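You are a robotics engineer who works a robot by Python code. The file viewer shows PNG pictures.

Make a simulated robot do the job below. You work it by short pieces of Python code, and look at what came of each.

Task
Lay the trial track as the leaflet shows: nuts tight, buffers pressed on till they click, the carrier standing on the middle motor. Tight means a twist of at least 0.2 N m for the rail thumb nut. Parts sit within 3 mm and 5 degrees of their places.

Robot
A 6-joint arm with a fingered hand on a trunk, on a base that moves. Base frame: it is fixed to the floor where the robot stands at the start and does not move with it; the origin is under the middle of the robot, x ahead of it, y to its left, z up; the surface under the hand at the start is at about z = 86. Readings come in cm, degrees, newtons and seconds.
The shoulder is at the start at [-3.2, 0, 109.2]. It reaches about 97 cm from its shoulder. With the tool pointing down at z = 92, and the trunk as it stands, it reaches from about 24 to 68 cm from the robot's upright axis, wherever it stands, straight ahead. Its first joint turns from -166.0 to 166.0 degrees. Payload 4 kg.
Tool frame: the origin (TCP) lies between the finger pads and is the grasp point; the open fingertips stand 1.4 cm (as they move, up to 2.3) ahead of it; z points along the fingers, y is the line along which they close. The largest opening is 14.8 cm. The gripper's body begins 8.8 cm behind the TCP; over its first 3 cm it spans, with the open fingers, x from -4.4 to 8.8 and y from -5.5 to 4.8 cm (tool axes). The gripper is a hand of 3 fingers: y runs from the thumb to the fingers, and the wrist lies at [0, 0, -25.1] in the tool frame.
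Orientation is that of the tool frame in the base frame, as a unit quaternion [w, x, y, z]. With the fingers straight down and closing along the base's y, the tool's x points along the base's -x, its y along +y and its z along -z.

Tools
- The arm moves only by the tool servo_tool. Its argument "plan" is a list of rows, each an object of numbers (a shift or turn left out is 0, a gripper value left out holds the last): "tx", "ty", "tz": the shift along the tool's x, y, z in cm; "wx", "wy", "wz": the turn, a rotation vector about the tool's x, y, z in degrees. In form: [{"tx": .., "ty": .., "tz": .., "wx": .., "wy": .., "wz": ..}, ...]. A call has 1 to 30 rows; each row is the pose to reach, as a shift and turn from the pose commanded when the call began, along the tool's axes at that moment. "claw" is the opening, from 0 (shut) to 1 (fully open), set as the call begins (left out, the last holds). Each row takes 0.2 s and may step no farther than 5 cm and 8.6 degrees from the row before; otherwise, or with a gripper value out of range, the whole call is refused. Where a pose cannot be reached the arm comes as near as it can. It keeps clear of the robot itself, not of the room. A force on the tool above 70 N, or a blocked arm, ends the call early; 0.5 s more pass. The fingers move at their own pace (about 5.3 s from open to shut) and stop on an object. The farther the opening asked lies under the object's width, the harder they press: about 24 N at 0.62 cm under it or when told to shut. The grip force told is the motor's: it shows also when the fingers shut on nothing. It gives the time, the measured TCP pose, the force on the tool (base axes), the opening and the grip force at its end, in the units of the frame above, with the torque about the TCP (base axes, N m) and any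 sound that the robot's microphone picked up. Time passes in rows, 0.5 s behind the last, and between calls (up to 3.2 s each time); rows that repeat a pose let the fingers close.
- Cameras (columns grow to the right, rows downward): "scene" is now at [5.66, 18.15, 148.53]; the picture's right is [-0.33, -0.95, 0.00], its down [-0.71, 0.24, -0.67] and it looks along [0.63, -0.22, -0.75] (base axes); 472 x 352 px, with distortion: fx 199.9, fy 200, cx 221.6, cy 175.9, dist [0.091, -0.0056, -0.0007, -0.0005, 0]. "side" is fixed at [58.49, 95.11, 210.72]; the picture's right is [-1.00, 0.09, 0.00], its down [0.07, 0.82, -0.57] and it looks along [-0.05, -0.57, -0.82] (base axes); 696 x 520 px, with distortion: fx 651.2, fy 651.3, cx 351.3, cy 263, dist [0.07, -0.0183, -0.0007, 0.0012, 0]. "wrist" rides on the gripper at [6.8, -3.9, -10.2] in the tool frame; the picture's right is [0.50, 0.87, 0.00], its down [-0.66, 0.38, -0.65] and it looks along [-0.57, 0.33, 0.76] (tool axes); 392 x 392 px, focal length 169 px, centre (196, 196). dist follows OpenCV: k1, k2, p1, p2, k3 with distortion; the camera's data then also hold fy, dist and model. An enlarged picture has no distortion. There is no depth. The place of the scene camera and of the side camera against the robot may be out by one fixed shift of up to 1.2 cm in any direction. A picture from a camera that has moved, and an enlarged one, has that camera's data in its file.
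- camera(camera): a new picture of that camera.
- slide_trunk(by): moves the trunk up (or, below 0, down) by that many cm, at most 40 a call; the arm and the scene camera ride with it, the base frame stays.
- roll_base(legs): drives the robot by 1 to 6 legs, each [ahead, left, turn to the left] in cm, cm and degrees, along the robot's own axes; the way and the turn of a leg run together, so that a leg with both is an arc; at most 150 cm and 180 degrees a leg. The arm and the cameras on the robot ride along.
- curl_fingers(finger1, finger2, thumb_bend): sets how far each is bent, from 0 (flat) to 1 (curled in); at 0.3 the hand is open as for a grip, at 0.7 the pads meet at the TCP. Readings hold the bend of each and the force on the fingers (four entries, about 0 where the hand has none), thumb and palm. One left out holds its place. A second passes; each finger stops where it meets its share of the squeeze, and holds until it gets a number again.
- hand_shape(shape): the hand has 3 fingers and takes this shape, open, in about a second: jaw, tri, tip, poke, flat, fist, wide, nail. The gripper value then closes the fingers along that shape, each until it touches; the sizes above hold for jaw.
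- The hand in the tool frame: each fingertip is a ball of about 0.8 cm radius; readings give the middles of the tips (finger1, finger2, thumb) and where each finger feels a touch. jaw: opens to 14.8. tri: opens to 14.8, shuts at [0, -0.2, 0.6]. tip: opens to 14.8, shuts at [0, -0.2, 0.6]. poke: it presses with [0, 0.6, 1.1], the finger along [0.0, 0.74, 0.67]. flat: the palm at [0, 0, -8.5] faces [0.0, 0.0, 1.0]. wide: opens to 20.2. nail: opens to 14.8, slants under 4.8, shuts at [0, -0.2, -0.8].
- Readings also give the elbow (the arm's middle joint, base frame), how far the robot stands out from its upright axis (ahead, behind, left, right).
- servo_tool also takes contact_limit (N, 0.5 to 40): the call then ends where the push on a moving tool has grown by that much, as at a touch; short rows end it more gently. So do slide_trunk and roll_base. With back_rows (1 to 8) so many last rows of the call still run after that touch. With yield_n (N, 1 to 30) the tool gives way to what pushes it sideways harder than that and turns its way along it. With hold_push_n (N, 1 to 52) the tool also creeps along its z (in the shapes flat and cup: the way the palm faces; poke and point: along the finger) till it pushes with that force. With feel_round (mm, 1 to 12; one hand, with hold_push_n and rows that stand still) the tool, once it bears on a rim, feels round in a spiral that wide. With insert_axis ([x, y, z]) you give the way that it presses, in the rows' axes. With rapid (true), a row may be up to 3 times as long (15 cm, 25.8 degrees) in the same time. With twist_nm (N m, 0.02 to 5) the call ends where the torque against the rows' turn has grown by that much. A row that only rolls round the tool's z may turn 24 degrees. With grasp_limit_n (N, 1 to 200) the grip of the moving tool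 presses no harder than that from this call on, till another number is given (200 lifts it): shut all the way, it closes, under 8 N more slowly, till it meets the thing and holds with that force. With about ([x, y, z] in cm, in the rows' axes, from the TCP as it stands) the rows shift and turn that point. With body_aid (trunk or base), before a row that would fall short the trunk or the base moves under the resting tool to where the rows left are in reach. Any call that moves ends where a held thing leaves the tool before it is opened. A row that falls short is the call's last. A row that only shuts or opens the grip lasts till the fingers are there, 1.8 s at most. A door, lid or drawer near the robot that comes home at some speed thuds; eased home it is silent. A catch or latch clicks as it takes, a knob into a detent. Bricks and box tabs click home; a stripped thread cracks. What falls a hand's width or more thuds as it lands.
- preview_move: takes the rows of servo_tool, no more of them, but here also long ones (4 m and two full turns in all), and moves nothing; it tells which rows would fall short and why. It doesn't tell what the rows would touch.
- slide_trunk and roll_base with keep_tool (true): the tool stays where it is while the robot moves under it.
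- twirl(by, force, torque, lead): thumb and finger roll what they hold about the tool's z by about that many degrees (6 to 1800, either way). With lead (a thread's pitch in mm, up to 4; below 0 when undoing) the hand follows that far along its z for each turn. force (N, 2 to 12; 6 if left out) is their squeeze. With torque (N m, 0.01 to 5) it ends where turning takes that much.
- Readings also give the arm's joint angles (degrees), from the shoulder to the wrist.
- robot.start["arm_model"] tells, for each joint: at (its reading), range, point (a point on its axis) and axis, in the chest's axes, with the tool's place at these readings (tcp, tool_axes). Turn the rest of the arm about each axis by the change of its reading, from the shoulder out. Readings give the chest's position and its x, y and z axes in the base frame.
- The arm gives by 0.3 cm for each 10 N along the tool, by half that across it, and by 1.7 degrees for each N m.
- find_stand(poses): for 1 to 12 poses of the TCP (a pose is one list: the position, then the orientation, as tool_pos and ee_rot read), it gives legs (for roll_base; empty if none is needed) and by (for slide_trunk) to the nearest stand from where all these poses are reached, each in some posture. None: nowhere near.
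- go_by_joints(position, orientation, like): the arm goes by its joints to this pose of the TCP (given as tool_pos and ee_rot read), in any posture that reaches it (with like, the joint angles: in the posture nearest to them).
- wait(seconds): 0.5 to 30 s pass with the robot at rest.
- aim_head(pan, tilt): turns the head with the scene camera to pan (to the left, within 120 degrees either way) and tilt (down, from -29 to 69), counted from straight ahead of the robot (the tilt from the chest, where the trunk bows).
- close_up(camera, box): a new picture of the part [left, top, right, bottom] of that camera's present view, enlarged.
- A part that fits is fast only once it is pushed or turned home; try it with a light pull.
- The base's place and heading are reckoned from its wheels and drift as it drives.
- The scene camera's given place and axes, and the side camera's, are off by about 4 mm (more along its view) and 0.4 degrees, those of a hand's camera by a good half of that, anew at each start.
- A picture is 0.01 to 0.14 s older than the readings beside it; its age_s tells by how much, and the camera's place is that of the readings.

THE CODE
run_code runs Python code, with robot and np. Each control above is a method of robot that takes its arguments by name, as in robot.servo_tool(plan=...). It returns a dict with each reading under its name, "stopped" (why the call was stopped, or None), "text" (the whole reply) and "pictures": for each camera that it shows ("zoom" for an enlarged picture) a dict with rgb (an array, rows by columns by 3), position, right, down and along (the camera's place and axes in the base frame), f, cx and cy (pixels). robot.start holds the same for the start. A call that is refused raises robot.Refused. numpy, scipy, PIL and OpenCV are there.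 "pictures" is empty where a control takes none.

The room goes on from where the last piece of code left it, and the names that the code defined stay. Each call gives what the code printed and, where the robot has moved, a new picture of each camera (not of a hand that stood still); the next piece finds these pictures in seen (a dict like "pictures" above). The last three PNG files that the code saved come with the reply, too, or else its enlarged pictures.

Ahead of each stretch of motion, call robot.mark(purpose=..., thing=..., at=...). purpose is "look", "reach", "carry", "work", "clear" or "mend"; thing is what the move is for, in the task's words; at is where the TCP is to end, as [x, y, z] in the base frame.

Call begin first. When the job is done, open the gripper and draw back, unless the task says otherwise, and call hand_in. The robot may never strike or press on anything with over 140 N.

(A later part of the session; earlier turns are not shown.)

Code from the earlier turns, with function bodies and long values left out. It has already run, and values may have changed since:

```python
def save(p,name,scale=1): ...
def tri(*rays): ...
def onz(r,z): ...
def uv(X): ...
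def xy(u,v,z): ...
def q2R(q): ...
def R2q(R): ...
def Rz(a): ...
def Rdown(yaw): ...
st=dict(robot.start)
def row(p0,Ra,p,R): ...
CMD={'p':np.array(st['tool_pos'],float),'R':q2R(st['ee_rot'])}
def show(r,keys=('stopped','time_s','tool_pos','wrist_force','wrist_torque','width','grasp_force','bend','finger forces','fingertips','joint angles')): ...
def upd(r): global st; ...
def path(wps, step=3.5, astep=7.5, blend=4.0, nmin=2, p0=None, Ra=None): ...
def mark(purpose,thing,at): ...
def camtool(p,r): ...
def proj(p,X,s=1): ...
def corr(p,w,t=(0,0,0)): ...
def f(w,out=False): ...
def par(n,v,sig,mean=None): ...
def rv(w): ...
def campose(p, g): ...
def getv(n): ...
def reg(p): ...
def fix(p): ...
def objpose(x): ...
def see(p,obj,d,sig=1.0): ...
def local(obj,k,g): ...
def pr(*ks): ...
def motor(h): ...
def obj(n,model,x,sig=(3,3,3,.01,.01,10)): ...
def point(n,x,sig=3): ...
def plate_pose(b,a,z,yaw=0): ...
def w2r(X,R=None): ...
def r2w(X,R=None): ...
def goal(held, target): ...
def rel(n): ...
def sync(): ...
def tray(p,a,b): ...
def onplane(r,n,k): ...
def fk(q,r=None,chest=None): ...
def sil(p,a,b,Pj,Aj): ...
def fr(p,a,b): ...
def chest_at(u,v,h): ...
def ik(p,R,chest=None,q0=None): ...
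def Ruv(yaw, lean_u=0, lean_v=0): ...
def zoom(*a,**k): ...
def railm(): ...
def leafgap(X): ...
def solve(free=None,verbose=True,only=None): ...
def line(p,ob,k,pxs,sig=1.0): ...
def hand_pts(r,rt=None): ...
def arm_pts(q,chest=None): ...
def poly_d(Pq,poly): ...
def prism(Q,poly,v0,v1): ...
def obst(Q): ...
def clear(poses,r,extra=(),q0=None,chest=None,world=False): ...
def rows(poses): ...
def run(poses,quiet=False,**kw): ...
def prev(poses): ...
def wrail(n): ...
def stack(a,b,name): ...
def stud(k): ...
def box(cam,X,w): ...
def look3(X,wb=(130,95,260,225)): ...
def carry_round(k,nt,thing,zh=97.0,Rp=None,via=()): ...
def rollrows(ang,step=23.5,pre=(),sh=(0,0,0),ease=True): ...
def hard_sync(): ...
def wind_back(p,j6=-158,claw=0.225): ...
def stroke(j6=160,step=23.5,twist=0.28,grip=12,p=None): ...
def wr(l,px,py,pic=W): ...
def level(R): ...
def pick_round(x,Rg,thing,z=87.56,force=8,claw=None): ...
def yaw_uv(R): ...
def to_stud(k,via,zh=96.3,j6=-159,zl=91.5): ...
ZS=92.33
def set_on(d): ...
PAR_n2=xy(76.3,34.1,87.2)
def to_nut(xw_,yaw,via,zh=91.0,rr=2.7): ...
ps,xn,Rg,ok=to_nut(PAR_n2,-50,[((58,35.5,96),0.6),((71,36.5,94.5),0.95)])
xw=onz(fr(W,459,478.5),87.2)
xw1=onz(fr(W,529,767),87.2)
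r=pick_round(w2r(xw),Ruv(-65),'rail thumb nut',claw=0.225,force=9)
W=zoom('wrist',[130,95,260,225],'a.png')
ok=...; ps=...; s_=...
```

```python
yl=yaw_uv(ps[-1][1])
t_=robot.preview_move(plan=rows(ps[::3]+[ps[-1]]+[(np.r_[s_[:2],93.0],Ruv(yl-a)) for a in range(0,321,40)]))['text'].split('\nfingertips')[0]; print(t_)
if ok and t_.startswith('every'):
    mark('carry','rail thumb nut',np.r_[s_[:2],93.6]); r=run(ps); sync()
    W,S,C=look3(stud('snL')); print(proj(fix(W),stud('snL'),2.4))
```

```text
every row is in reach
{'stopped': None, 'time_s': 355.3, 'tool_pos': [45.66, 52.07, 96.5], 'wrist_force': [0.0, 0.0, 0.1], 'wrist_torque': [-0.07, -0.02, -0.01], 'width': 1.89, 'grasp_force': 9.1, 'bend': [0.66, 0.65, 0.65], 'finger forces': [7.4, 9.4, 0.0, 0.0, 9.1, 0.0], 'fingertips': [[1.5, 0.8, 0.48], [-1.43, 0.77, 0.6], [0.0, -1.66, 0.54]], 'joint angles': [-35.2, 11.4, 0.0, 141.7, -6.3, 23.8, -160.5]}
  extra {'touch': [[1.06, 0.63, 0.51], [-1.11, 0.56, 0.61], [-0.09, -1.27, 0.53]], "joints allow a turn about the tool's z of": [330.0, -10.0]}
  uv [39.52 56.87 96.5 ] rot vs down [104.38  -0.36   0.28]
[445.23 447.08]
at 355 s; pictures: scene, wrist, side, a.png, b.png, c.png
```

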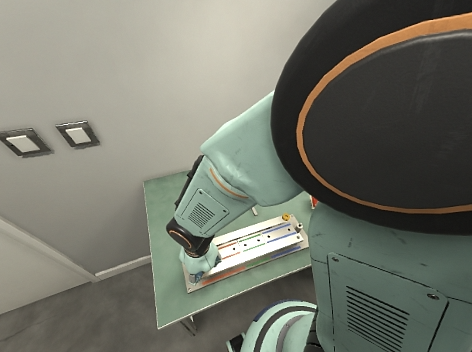

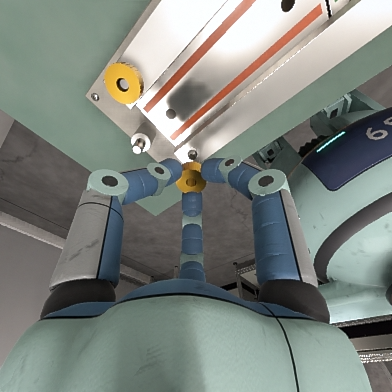

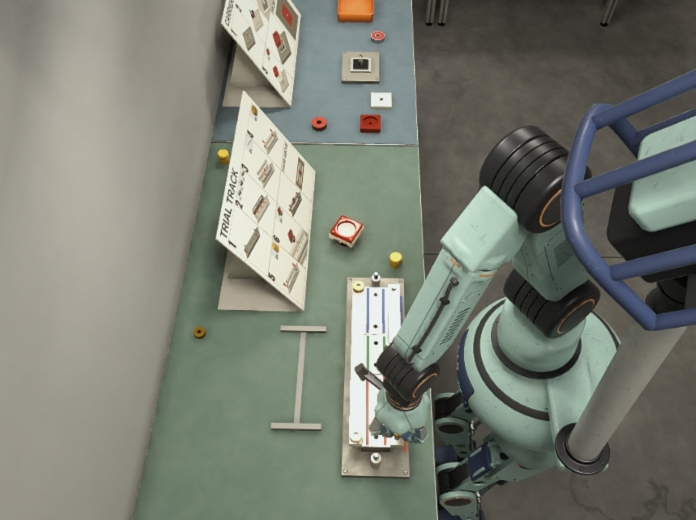

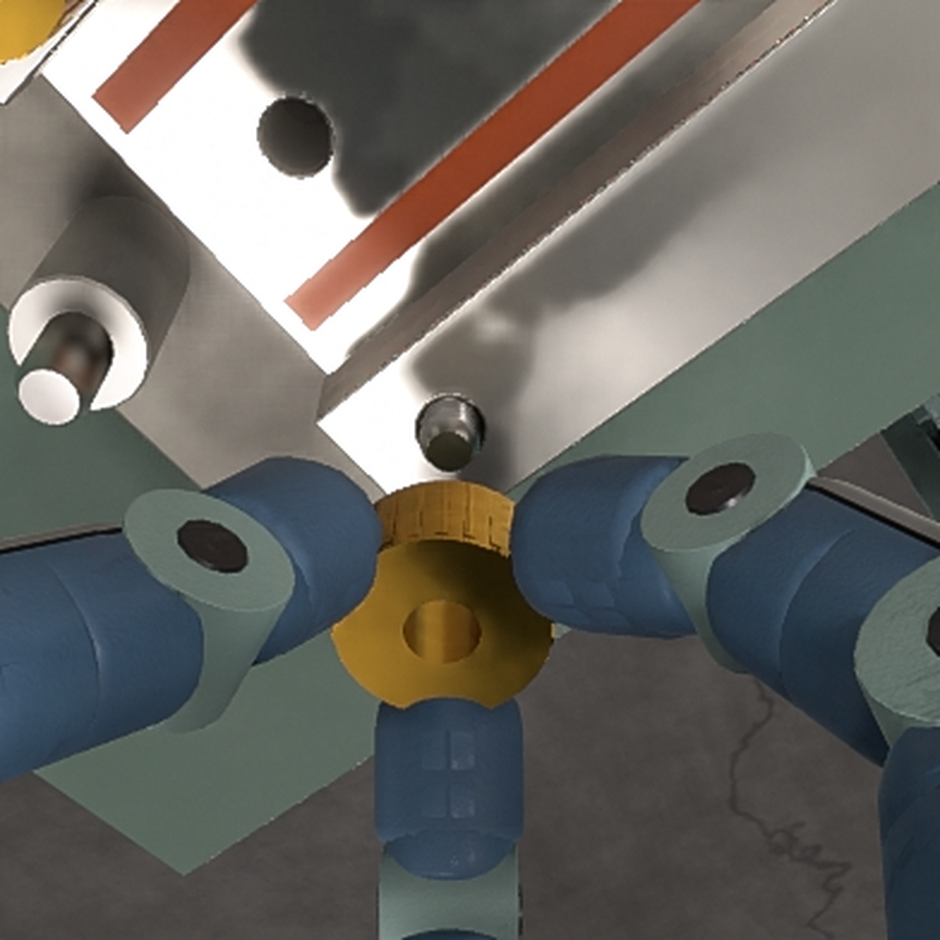

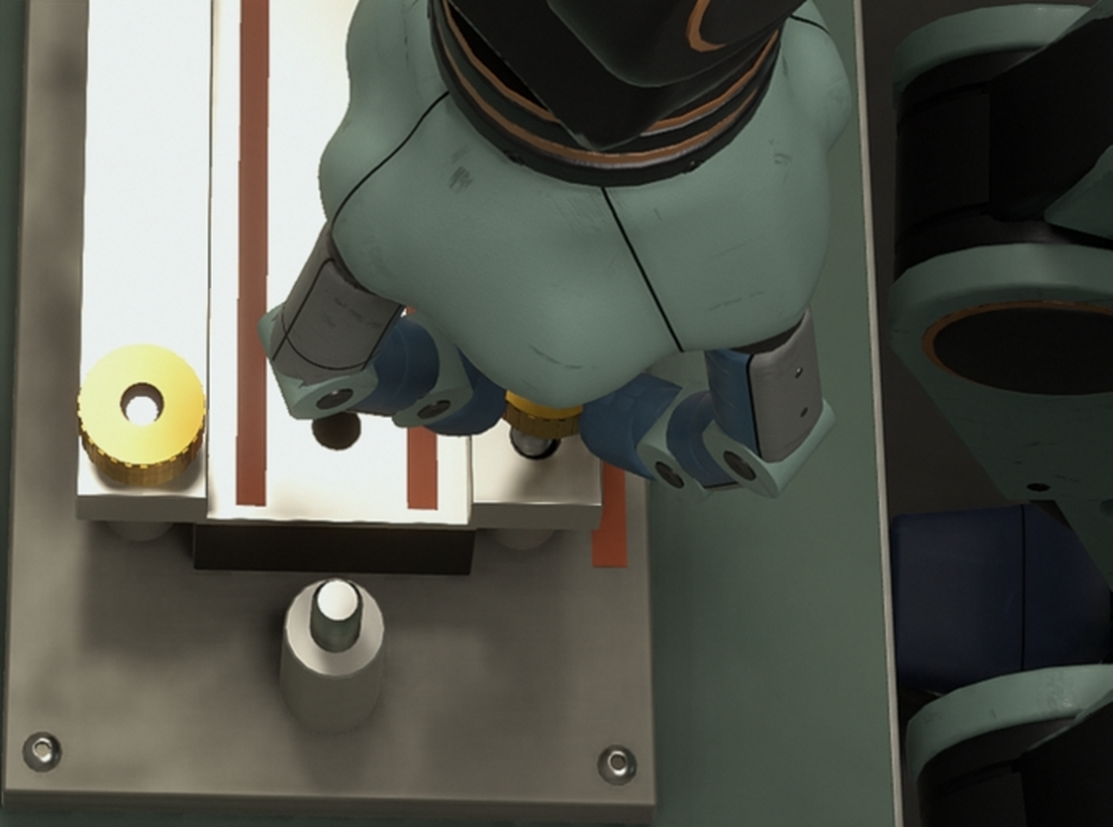

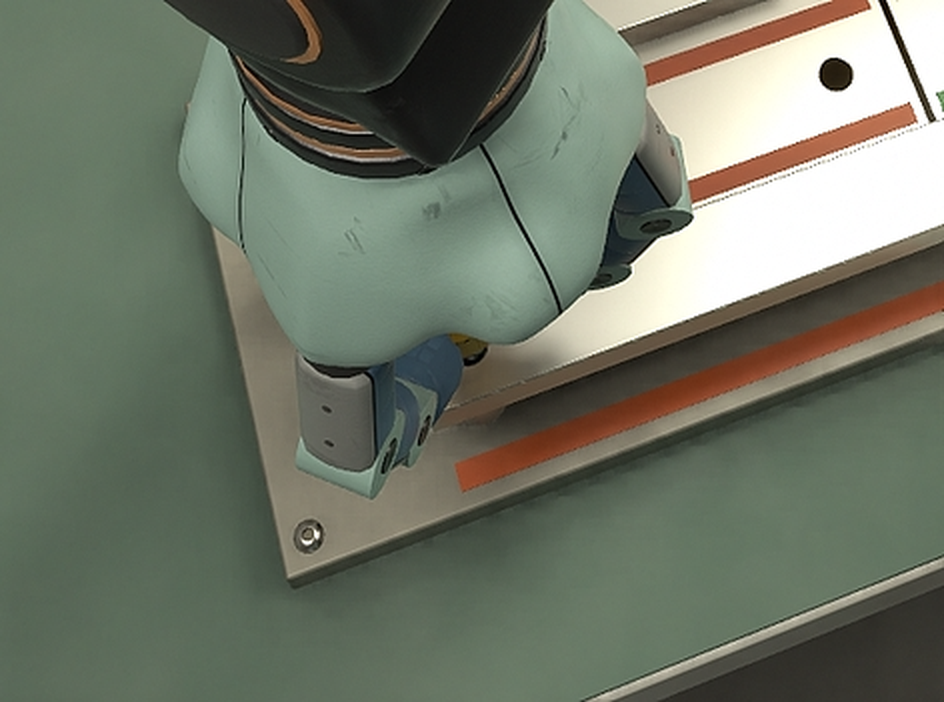

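```python
nt=onplane(tray(W,442,631.5),[0,0,1],0.37); Rn=q2R(st['ee_rot']); nw=np.array(st['tool_pos'])+Rn@nt
sx=w2r(onz(fr(W,449,451),ZS)); dd=sx-nw; print(nt,'wrist',dd,sx,uv(r2w(sx)))
print('post',uv(onz(fr(W,49,396),92.2)),uv(stud('bL')))
if np.linalg.norm(dd[:2])<0.5:
    r=set_on(dd)
    Wz=zoom('wrist',[161,150,221,210],'a.png'); Sz=zoom('side',box('side',stud('snL'),60),'b.png')
```

```text
[-0.06 -0.01  0.37] wrist [ 0.09 -0.17 -3.8 ] [45.75 51.95 92.33] [39.51 57.07 92.33]
post [43.35 60.63 92.2 ] [43.4  60.71 92.13]
{'stopped': "stopped in row 10: the force on the tool changed by as much as was asked; the commanded pose now lies on the row's line, as far along as the tool got", 'time_s': 358.1, 'tool_pos': [45.81, 51.89, 93.64], 'wrist_force': [-0.4, 0.2, -1.8], 'wrist_torque': [0.0, 0.01, 0.01], 'width': 1.9, 'grasp_force': 9.4, 'bend': [0.65, 0.65, 0.65], 'finger forces': [6.5, 9.4, 0.1, 0.0, 8.8, 0.1], 'fingertips': [[1.5, 0.8, 0.48], [-1.43, 0.77, 0.6], [0.0, -1.66, 0.54]], 'joint angles': [-34.6, 16.2, 0.0, 142.8, -8.6, 17.2, -158.6]}
  extra {'touch': [[0.92, 0.59, 0.5], [-1.11, 0.51, 0.64], [-0.07, -1.19, 0.58]], "joints allow a turn about the tool's z of": [330.0, -10.0], 'stopped in row 10': "the force on the tool changed by as much as was asked; the commanded pose now lies on the row's line, as far along as the tool got"}
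  uv [39.69 56.71 93.64] rot vs down [104.22   0.04  -0.32]
at 358 s; pictures: scene, wrist, side, a.png, b.png
```

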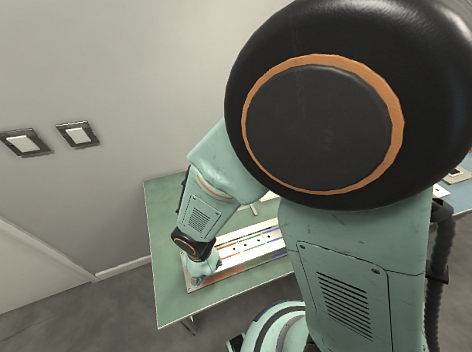

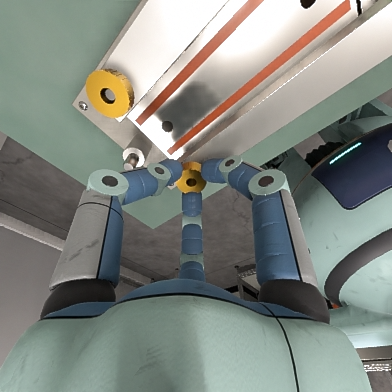

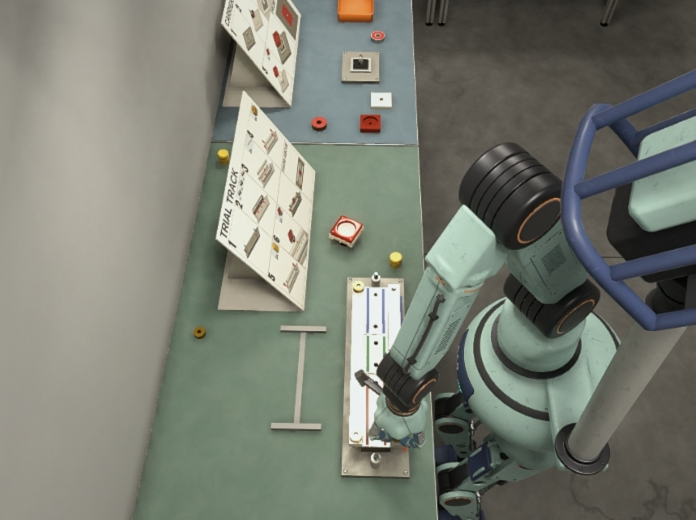

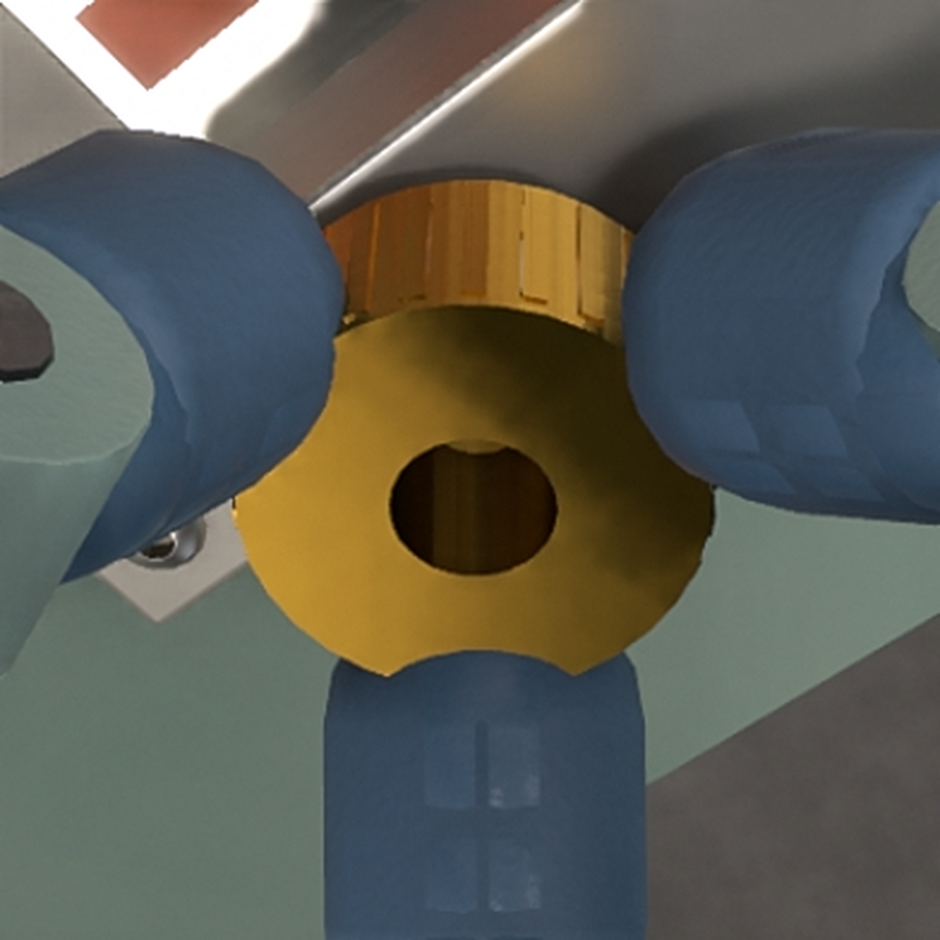

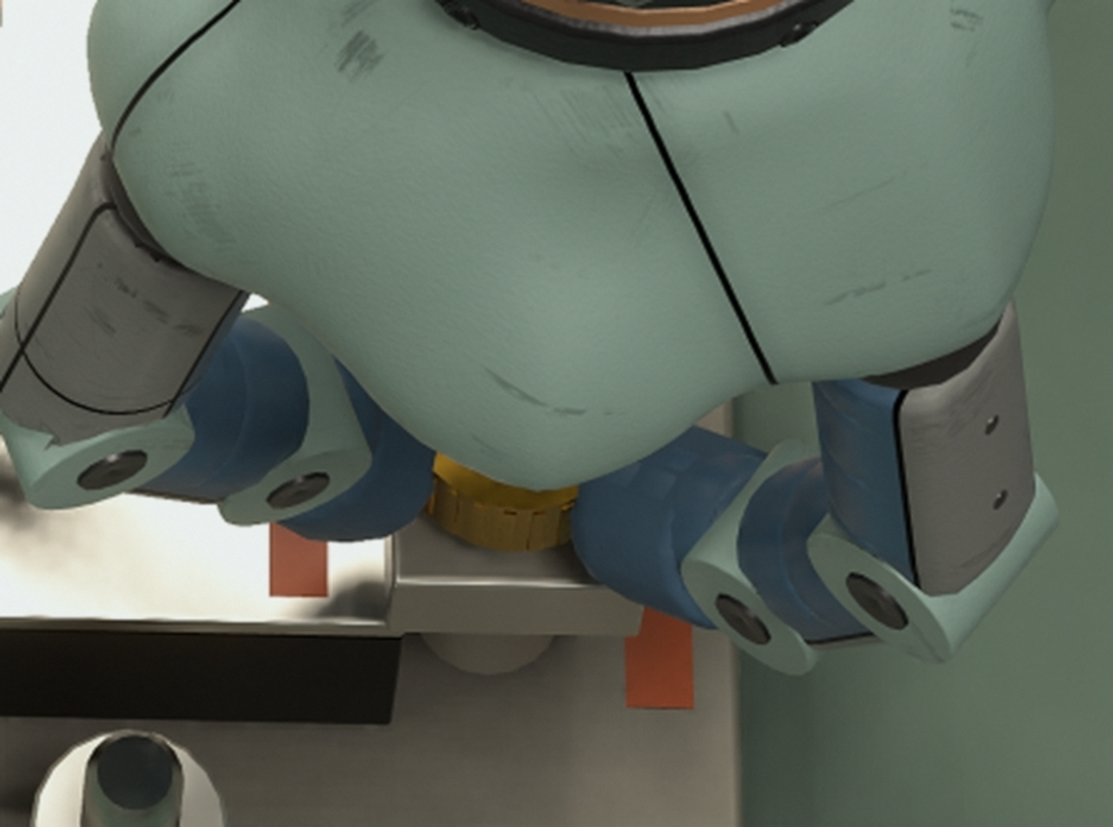

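```python
def run_down(dzs=(-0.16,-0.12,-0.10,-0.09)):
    hard_sync()
    for dz in dzs:
        r=stroke(step=23.5,twist=0.2,grip=11)
        if r['stopped'] or np.linalg.norm(r['wrist_force'])>9: print('CHECK'); return r
        r=wind_back(CMD['p']+[0,0,dz],claw=0.22)
        if r['stopped']: print('CHECK'); return r
    return r
mark('work','rail thumb nut',np.r_[CMD['p'][:2],93.15])
r=run_down()
Wz=zoom('wrist',[161,150,221,210],'a.png'); Sz=zoom('side',box('side',stud('snL'),60),'b.png')
```

```text
{'stopped': None, 'time_s': 361.5, 'tool_pos': [45.7, 51.88, 93.67], 'wrist_force': [-0.1, 2.4, -3.3], 'wrist_torque': [0.01, -0.01, 0.03], 'width': 1.86, 'grasp_force': 11.1, 'bend': [0.66, 0.65, 0.65], 'finger forces': [6.5, 11.1, 0.1, 0.1, 11.0, 0.0], 'fingertips': [[1.5, 0.8, 0.48], [-1.43, 0.77, 0.6], [0.0, -1.66, 0.54]], 'joint angles': [-34.5, 16.4, 0.0, 142.8, -8.3, 17.2, 159.9]}
  extra {'touch': [[0.98, 0.58, 0.46], [-1.11, 0.56, 0.61], [-0.12, -1.23, 0.64]], "joints allow a turn about the tool's z of": [10.0, -330.0]}
  uv [39.58 56.69 93.67] rot vs down [145.56   0.04  -0.25]
{'stopped': None, 'time_s': 365.9, 'tool_pos': [45.81, 51.93, 93.47], 'wrist_force': [1.2, 0.3, -0.2], 'wrist_torque': [0.03, 0.01, -0.02], 'width': 3.27, 'grasp_force': 0.0, 'bend': [0.61, 0.61, 0.61], 'finger forces': [0.1, 0.1, 0.1, 0.0, 0.0, 0.0], 'fingertips': [[2.11, 1.21, 0.62], [-2.11, 1.21, 0.57], [-0.01, -2.49, 0.63]], 'joint angles': [-34.5, 16.7, 0.0, 142.6, -7.9, 17.3, -158.8]}
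  extra {"joints allow a turn about the tool's z of": [330.0, -10.0]}
  uv [39.69 56.75 93.47] rot vs down [103.65   0.02  -0.16]
{'stopped': None, 'time_s': 370.2, 'tool_pos': [45.94, 51.85, 93.46], 'wrist_force': [1.6, 1.7, -1.0], 'wrist_torque': [-0.01, 0.01, 0.04], 'width': 1.87, 'grasp_force': 10.9, 'bend': [0.66, 0.65, 0.65], 'finger forces': [7.1, 7.6, 0.0, 0.1, 7.9, 0.1], 'fingertips': [[1.42, 0.78, 0.6], [-1.63, 0.83, 0.63], [-0.02, -1.8, 0.64]], 'joint angles': [-34.3, 16.8, 0.0, 142.9, -8.5, 16.6, 160.9]}
  extra {'touch': [[0.8, 0.55, 0.66], [-1.08, 0.46, 0.64], [-0.12, -1.18, 0.58]], "joints allow a turn about the tool's z of": [10.0, -330.0]}
  uv [39.82 56.68 93.46] rot vs down [144.47   0.26  -0.32]
{'stopped': None, 'time_s': 374.6, 'tool_pos': [45.89, 51.97, 93.48], 'wrist_force': [1.3, 0.7, -0.1], 'wrist_torque': [0.02, 0.03, 0.03], 'width': 3.19, 'grasp_force': 0.0, 'bend': [0.61, 0.61, 0.62], 'finger forces': [0.0, 0.0, 0.0, 0.0, 0.0, 0.0], 'fingertips': [[2.09, 1.33, 0.61], [-2.15, 1.2, 0.64], [-0.02, -2.42, 0.67]], 'joint angles': [-34.3, 16.7, 0.0, 142.6, -7.5, 17.1, -159.3]}
  extra {"joints allow a turn about the tool's z of": [330.0, -10.0]}
  uv [39.76 56.8  93.48] rot vs down [103.56   0.25  -0.05]
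{'stopped': None, 'time_s': 379.0, 'tool_pos': [46.01, 51.9, 93.28], 'wrist_force': [3.0, 1.3, -1.0], 'wrist_torque': [0.01, -0.04, 0.0], 'width': 1.7, 'grasp_force': 11.1, 'bend': [0.66, 0.65, 0.66], 'finger forces': [8.7, 10.5, 0.0, 0.1, 11.7, 0.0], 'fingertips': [[1.3, 0.86, 0.55], [-1.71, 0.73, 0.61], [0.0, -1.64, 0.58]], 'joint angles': [-34.4, 16.9, 0.0, 142.8, -8.1, 16.4, 160.7]}
  extra {'touch': [[0.77, 0.6, 0.58], [-1.21, 0.72, 0.55], [-0.25, -1.1, 0.56]], "joints allow a turn about the tool's z of": [10.0, -330.0]}
  uv [39.89 56.74 93.28] rot vs down [144.47   0.41  -0.61]
{'stopped': None, 'time_s': 383.6, 'tool_pos': [45.89, 51.85, 93.35], 'wrist_force': [0.7, -0.7, -0.1], 'wrist_torque': [0.01, 0.0, -0.03], 'width': 3.37, 'grasp_force': 0.0, 'bend': [0.61, 0.61, 0.61], 'finger forces': [0.0, 0.0, 0.0, 0.1, 0.1, 0.1], 'fingertips': [[2.05, 1.12, 0.63], [-2.11, 1.22, 0.6], [0.01, -2.41, 0.59]], 'joint angles': [-34.4, 17.0, 0.0, 142.7, -8.2, 16.7, -158.2]}
  extra {"joints allow a turn about the tool's z of": [330.0, -10.0]}
  uv [39.77 56.68 93.35] rot vs down [103.24   0.02  -0.16]
{'stopped': None, 'time_s': 388.2, 'tool_pos': [45.96, 51.79, 93.19], 'wrist_force': [2.6, -2.0, -0.8], 'wrist_torque': [-0.01, -0.06, 0.05], 'width': 1.92, 'grasp_force': 11.4, 'bend': [0.66, 0.65, 0.64], 'finger forces': [9.6, 10.5, 0.0, 0.0, 10.1, 0.0], 'fingertips': [[1.26, 0.82, 0.61], [-1.7, 0.94, 0.61], [-0.02, -1.74, 0.52]], 'joint angles': [-34.4, 17.1, 0.0, 142.8, -8.5, 16.4, 160.9]}
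  extra {'touch': [[0.75, 0.53, 0.62], [-1.08, 0.6, 0.6], [-0.2, -1.16, 0.53]], "joints allow a turn about the tool's z of": [10.0, -330.0]}
  uv [39.85 56.63 93.19] rot vs down [144.61   0.4   -0.25]
{'stopped': None, 'time_s': 392.7, 'tool_pos': [45.9, 51.94, 93.14], 'wrist_force': [-0.2, 0.1, 0.0], 'wrist_torque': [-0.01, 0.02, -0.01], 'width': 3.25, 'grasp_force': 0.1, 'bend': [0.61, 0.61, 0.61], 'finger forces': [0.0, 0.1, 0.0, 0.0, 0.1, 0.0], 'fingertips': [[2.12, 1.22, 0.58], [-2.06, 1.19, 0.63], [-0.02, -2.38, 0.59]], 'joint angles': [-34.4, 17.1, 0.0, 142.8, -8.4, 16.3, -158.4]}
  extra {"joints allow a turn about the tool's z of": [330.0, -10.0]}
  uv [39.77 56.77 93.14] rot vs down [103.81   0.2   -0.3 ]
at 393 s; pictures: scene, wrist, side, a.png, b.png
```

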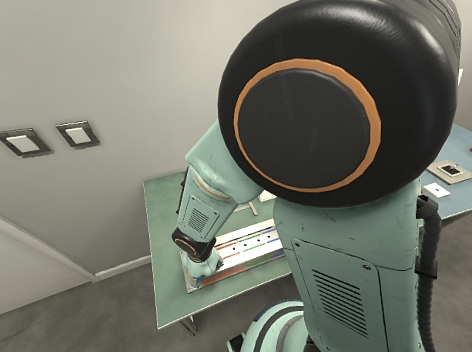

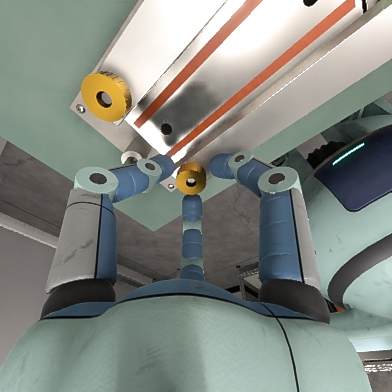

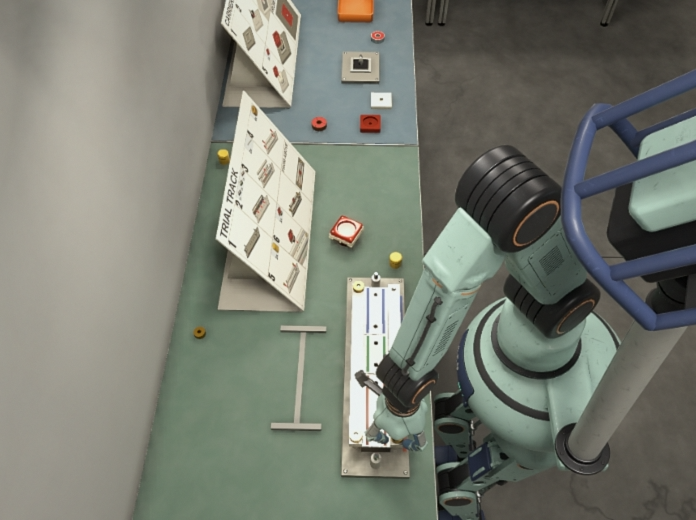

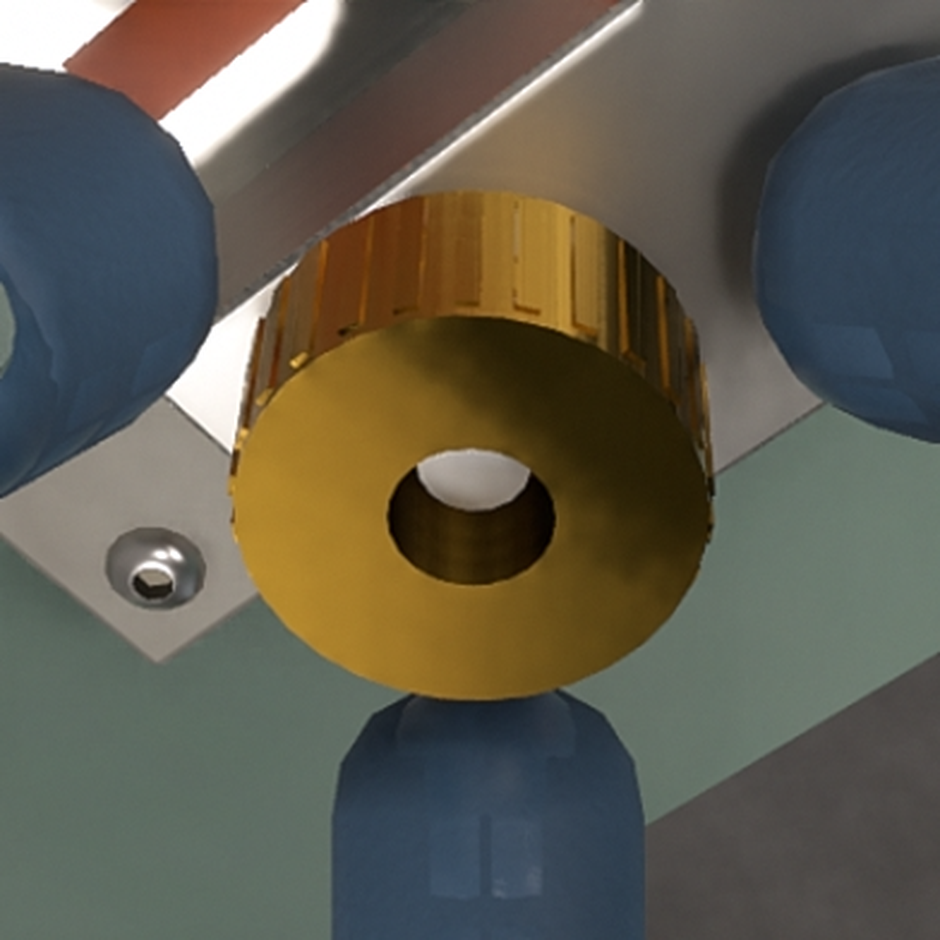

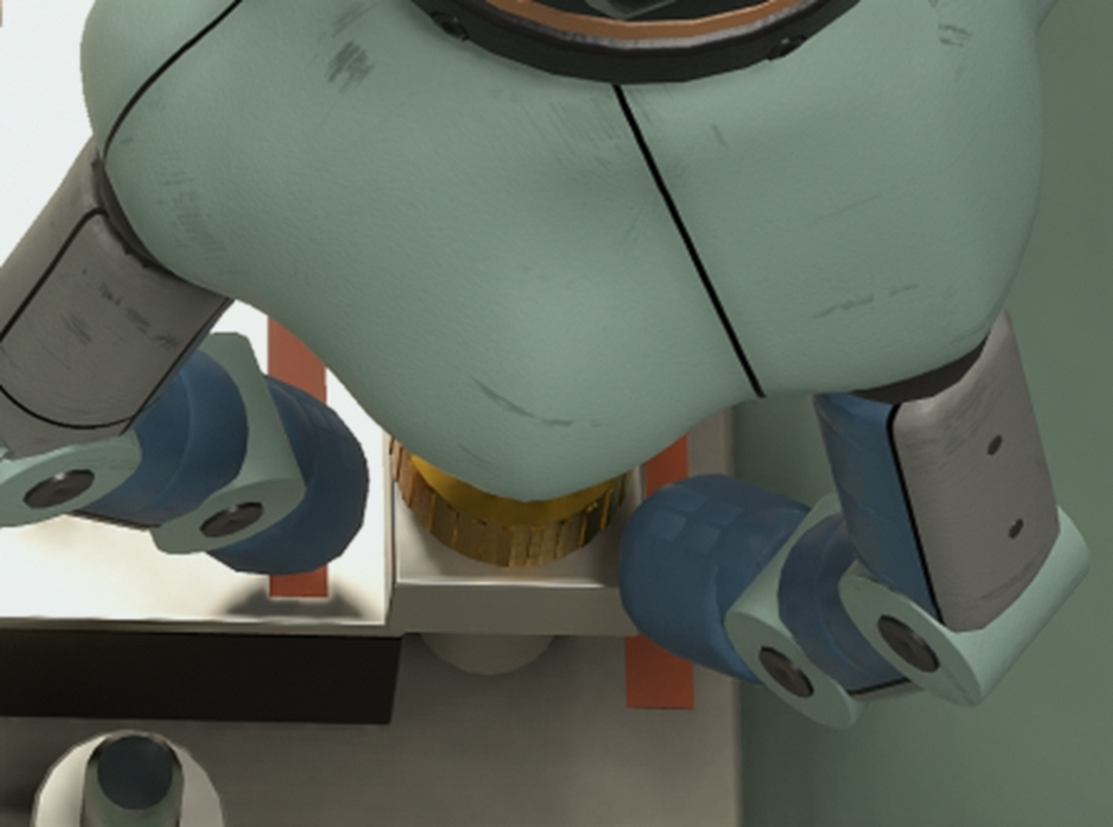

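```python
def tighten(dz=0.03,fast=150,twist=0.28):
    s0=dict(tz=float(-dz))
    a=list(np.cumsum([8]+[(fast-8)/8]*8+[9,6]+[4.8]*17))
    pl=[dict(s0),dict(s0)]+[dict(s0,wz=float(x_)) for x_ in a]
    r=upd(robot.servo_tool(plan=pl,claw=0.0,grasp_limit_n=23,twist_nm=twist)); hard_sync(); show(r); return r
r=tighten()
Wz=zoom('wrist',[161,150,221,210],'a.png'); Sz=zoom('side',box('side',stud('snL'),60),'b.png')
```

```text
{'stopped': 'stopped in row 26: the torque grew by the amount asked; the commanded pose is now the measured one', 'time_s': 400.9, 'tool_pos': [45.89, 52.02, 93.08], 'wrist_force': [0.8, 2.4, -0.3], 'wrist_torque': [-0.04, 0.04, 0.23], 'width': 1.76, 'grasp_force': 23.2, 'bend': [0.67, 0.65, 0.65], 'finger forces': [21.8, 30.3, 0.1, 0.0, 19.8, 0.1], 'fingertips': [[1.23, 0.67, 0.5], [-1.54, 0.92, 0.62], [-0.03, -1.66, 0.48]], 'joint angles': [-34.7, 17.4, 0.0, 142.7, -8.1, 16.1, 64.4]}
  extra {'touch': [[0.9, 0.63, 0.51], [-1.08, 0.64, 0.73], [-0.12, -1.05, 0.49]], "joints allow a turn about the tool's z of": [110.0, -230.0], 'stopped in row 26': 'the torque grew by the amount asked; the commanded pose is now the measured one'}
  uv [39.76 56.85 93.08] rot vs down [-118.92    0.33   -0.34]
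at 401 s; pictures: scene, wrist, side, a.png, b.png
```

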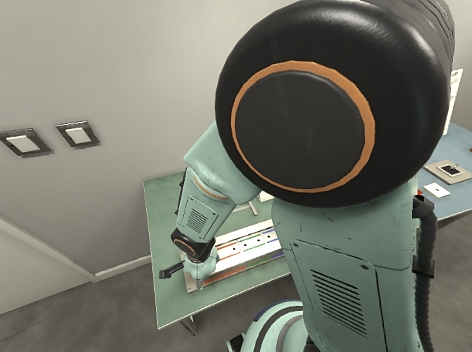

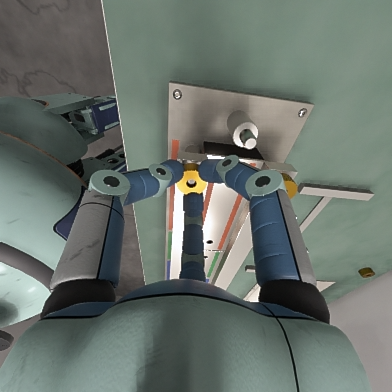

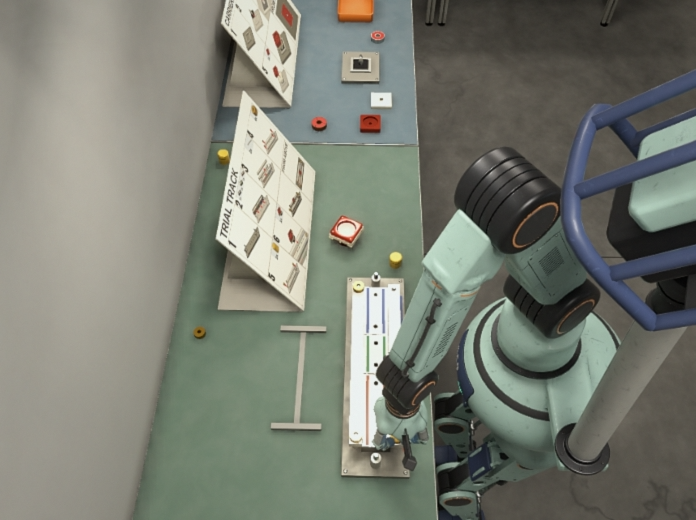

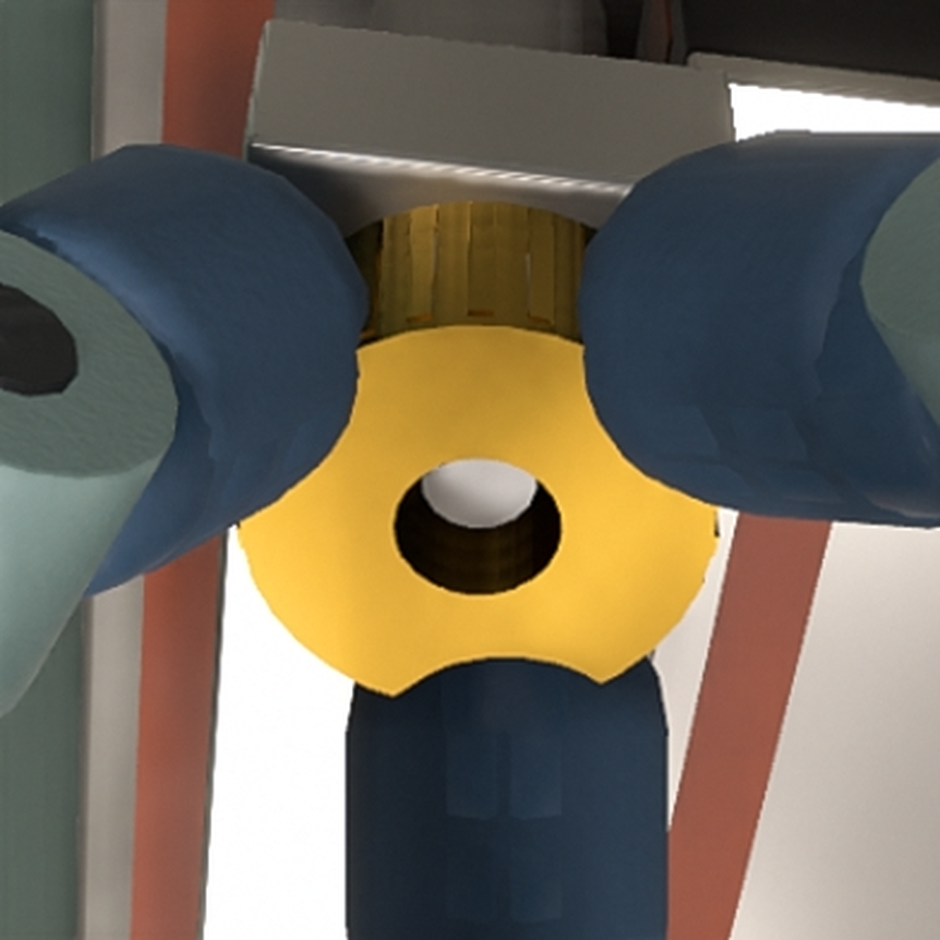

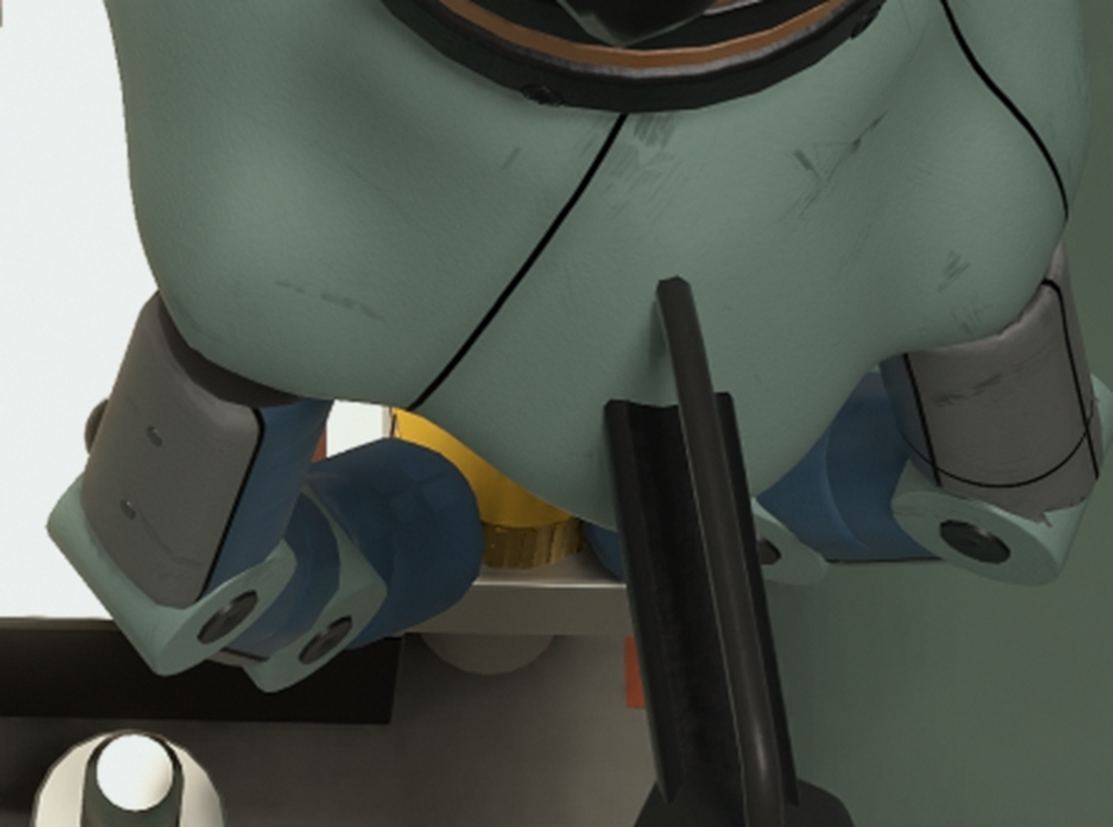

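```python
r=stroke(j6=st['joint angles'][-1]+24,step=3,twist=0.12,grip=23)
Wz=zoom('wrist',[161,150,221,210],'a.png')
```

```text
{'stopped': 'stopped in row 5: the torque grew by the amount asked; the commanded pose is now the measured one', 'time_s': 403.0, 'tool_pos': [45.88, 52.18, 93.13], 'wrist_force': [0.2, 2.2, 0.3], 'wrist_torque': [-0.09, 0.05, 0.35], 'width': 1.76, 'grasp_force': 22.8, 'bend': [0.67, 0.65, 0.65], 'finger forces': [22.0, 33.5, 0.0, 0.0, 19.3, 0.1], 'fingertips': [[1.23, 0.67, 0.5], [-1.43, 0.96, 0.56], [0.0, -1.54, 0.55]], 'joint angles': [-34.9, 17.5, 0.0, 142.4, -8.9, 16.4, 76.2]}
  extra {'touch': [[0.77, 0.62, 0.5], [-1.24, 0.69, 0.71], [-0.09, -1.05, 0.55]], "joints allow a turn about the tool's z of": [90.0, -250.0], 'stopped in row 5': 'the torque grew by the amount asked; the commanded pose is now the measured one'}
  uv [39.73 57.   93.13] rot vs down [-129.84    0.25   -0.26]
at 403 s; pictures: scene, wrist, side, a.png
```

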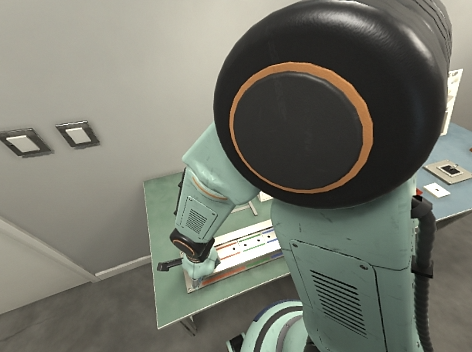

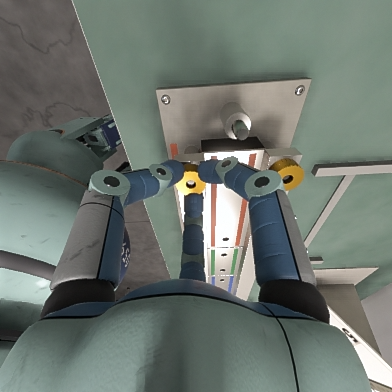

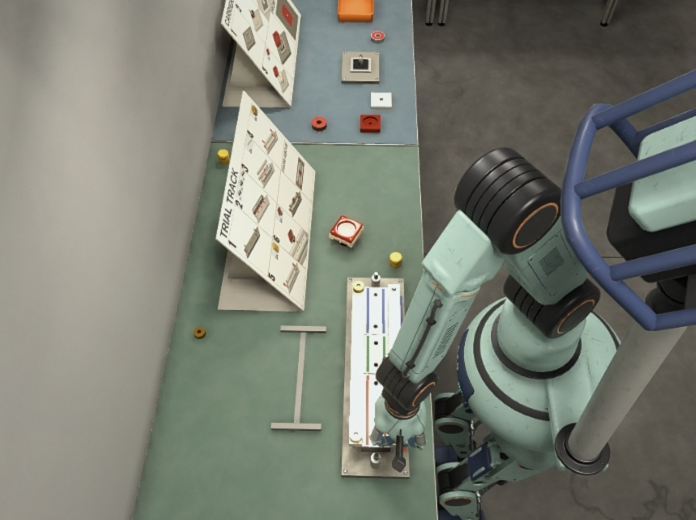

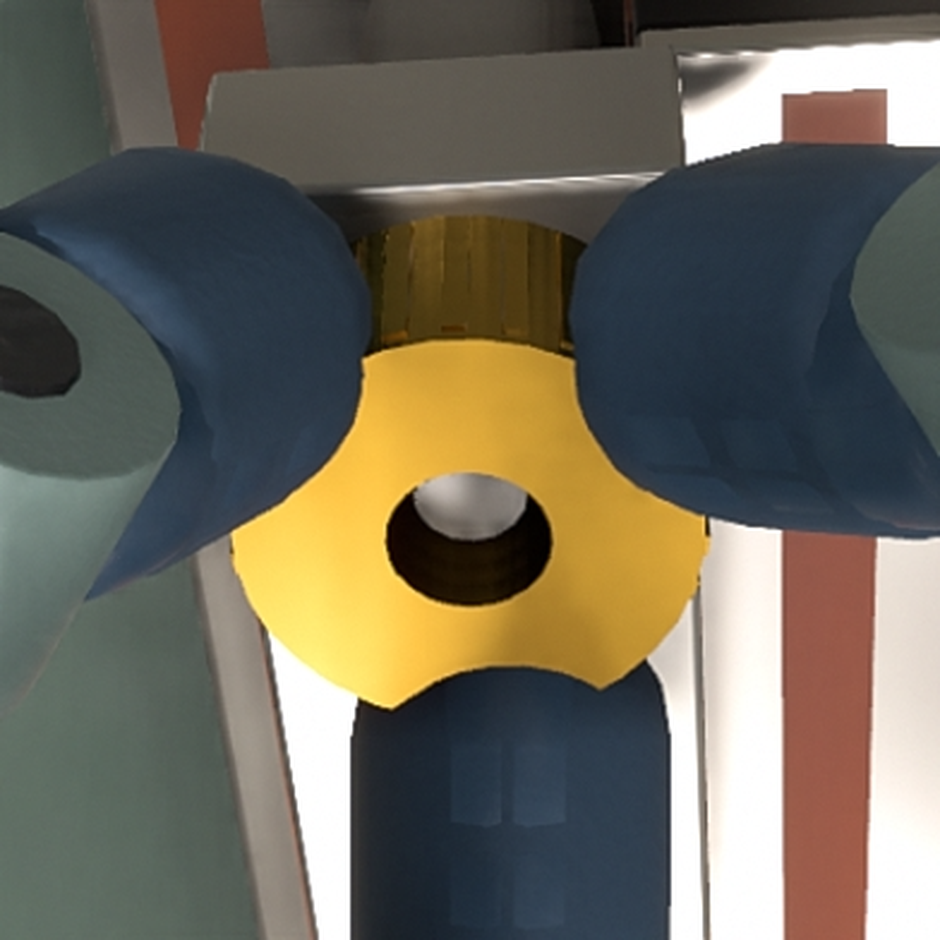

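```python
r=upd(robot.servo_tool(plan=[dict(tz=0.0),dict(tz=-0.1)],claw=0.19)); hard_sync(); show(r)
Wz0=zoom('wrist',[161,150,221,210],'a.png')
r=stroke(j6=st['joint angles'][-1]+60,step=4,twist=0.28,grip=23)
Wz=zoom('wrist',[161,150,221,210],'b.png')
```

```text
{'stopped': None, 'time_s': 404.5, 'tool_pos': [45.95, 52.17, 93.28], 'wrist_force': [-0.1, 0.3, -0.3], 'wrist_torque': [0.02, -0.02, -0.05], 'width': 2.72, 'grasp_force': 0.0, 'bend': [0.64, 0.62, 0.62], 'finger forces': [0.0, 0.1, 0.0, 0.0, 0.0, 0.0], 'fingertips': [[1.72, 0.93, 0.62], [-1.91, 1.17, 0.59], [0.02, -2.02, 0.65]], 'joint angles': [-34.8, 17.2, 0.0, 142.6, -8.6, 16.5, 76.2]}
  extra {"joints allow a turn about the tool's z of": [100.0, -250.0]}
  uv [39.8  57.   93.28] rot vs down [-130.1     0.09   -0.46]
{'stopped': 'stopped in row 8: the torque grew by the amount asked; the commanded pose is now the measured one', 'time_s': 408.1, 'tool_pos': [45.89, 52.13, 93.04], 'wrist_force': [0.3, -2.0, 0.3], 'wrist_torque': [-0.03, 0.01, 0.24], 'width': 2.01, 'grasp_force': 22.7, 'bend': [0.67, 0.66, 0.65], 'finger forces': [19.4, 22.8, 0.0, 0.1, 24.5, 0.0], 'fingertips': [[1.17, 0.82, 0.56], [-1.34, 1.03, 0.49], [-0.05, -1.65, 0.52]], 'joint angles': [-34.6, 17.3, 0.0, 142.7, -8.2, 16.1, 95.9]}
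  extra {'touch': [[0.85, 0.56, 0.5], [-1.01, 0.69, 0.47], [0.15, -1.07, 0.54]], "joints allow a turn about the tool's z of": [70.0, -270.0], 'stopped in row 8': 'the torque grew by the amount asked; the commanded pose is now the measured one'}
  uv [39.74 56.96 93.04] rot vs down [-150.57    0.34   -0.39]
at 408 s; pictures: scene, wrist, side, a.png, b.png
```

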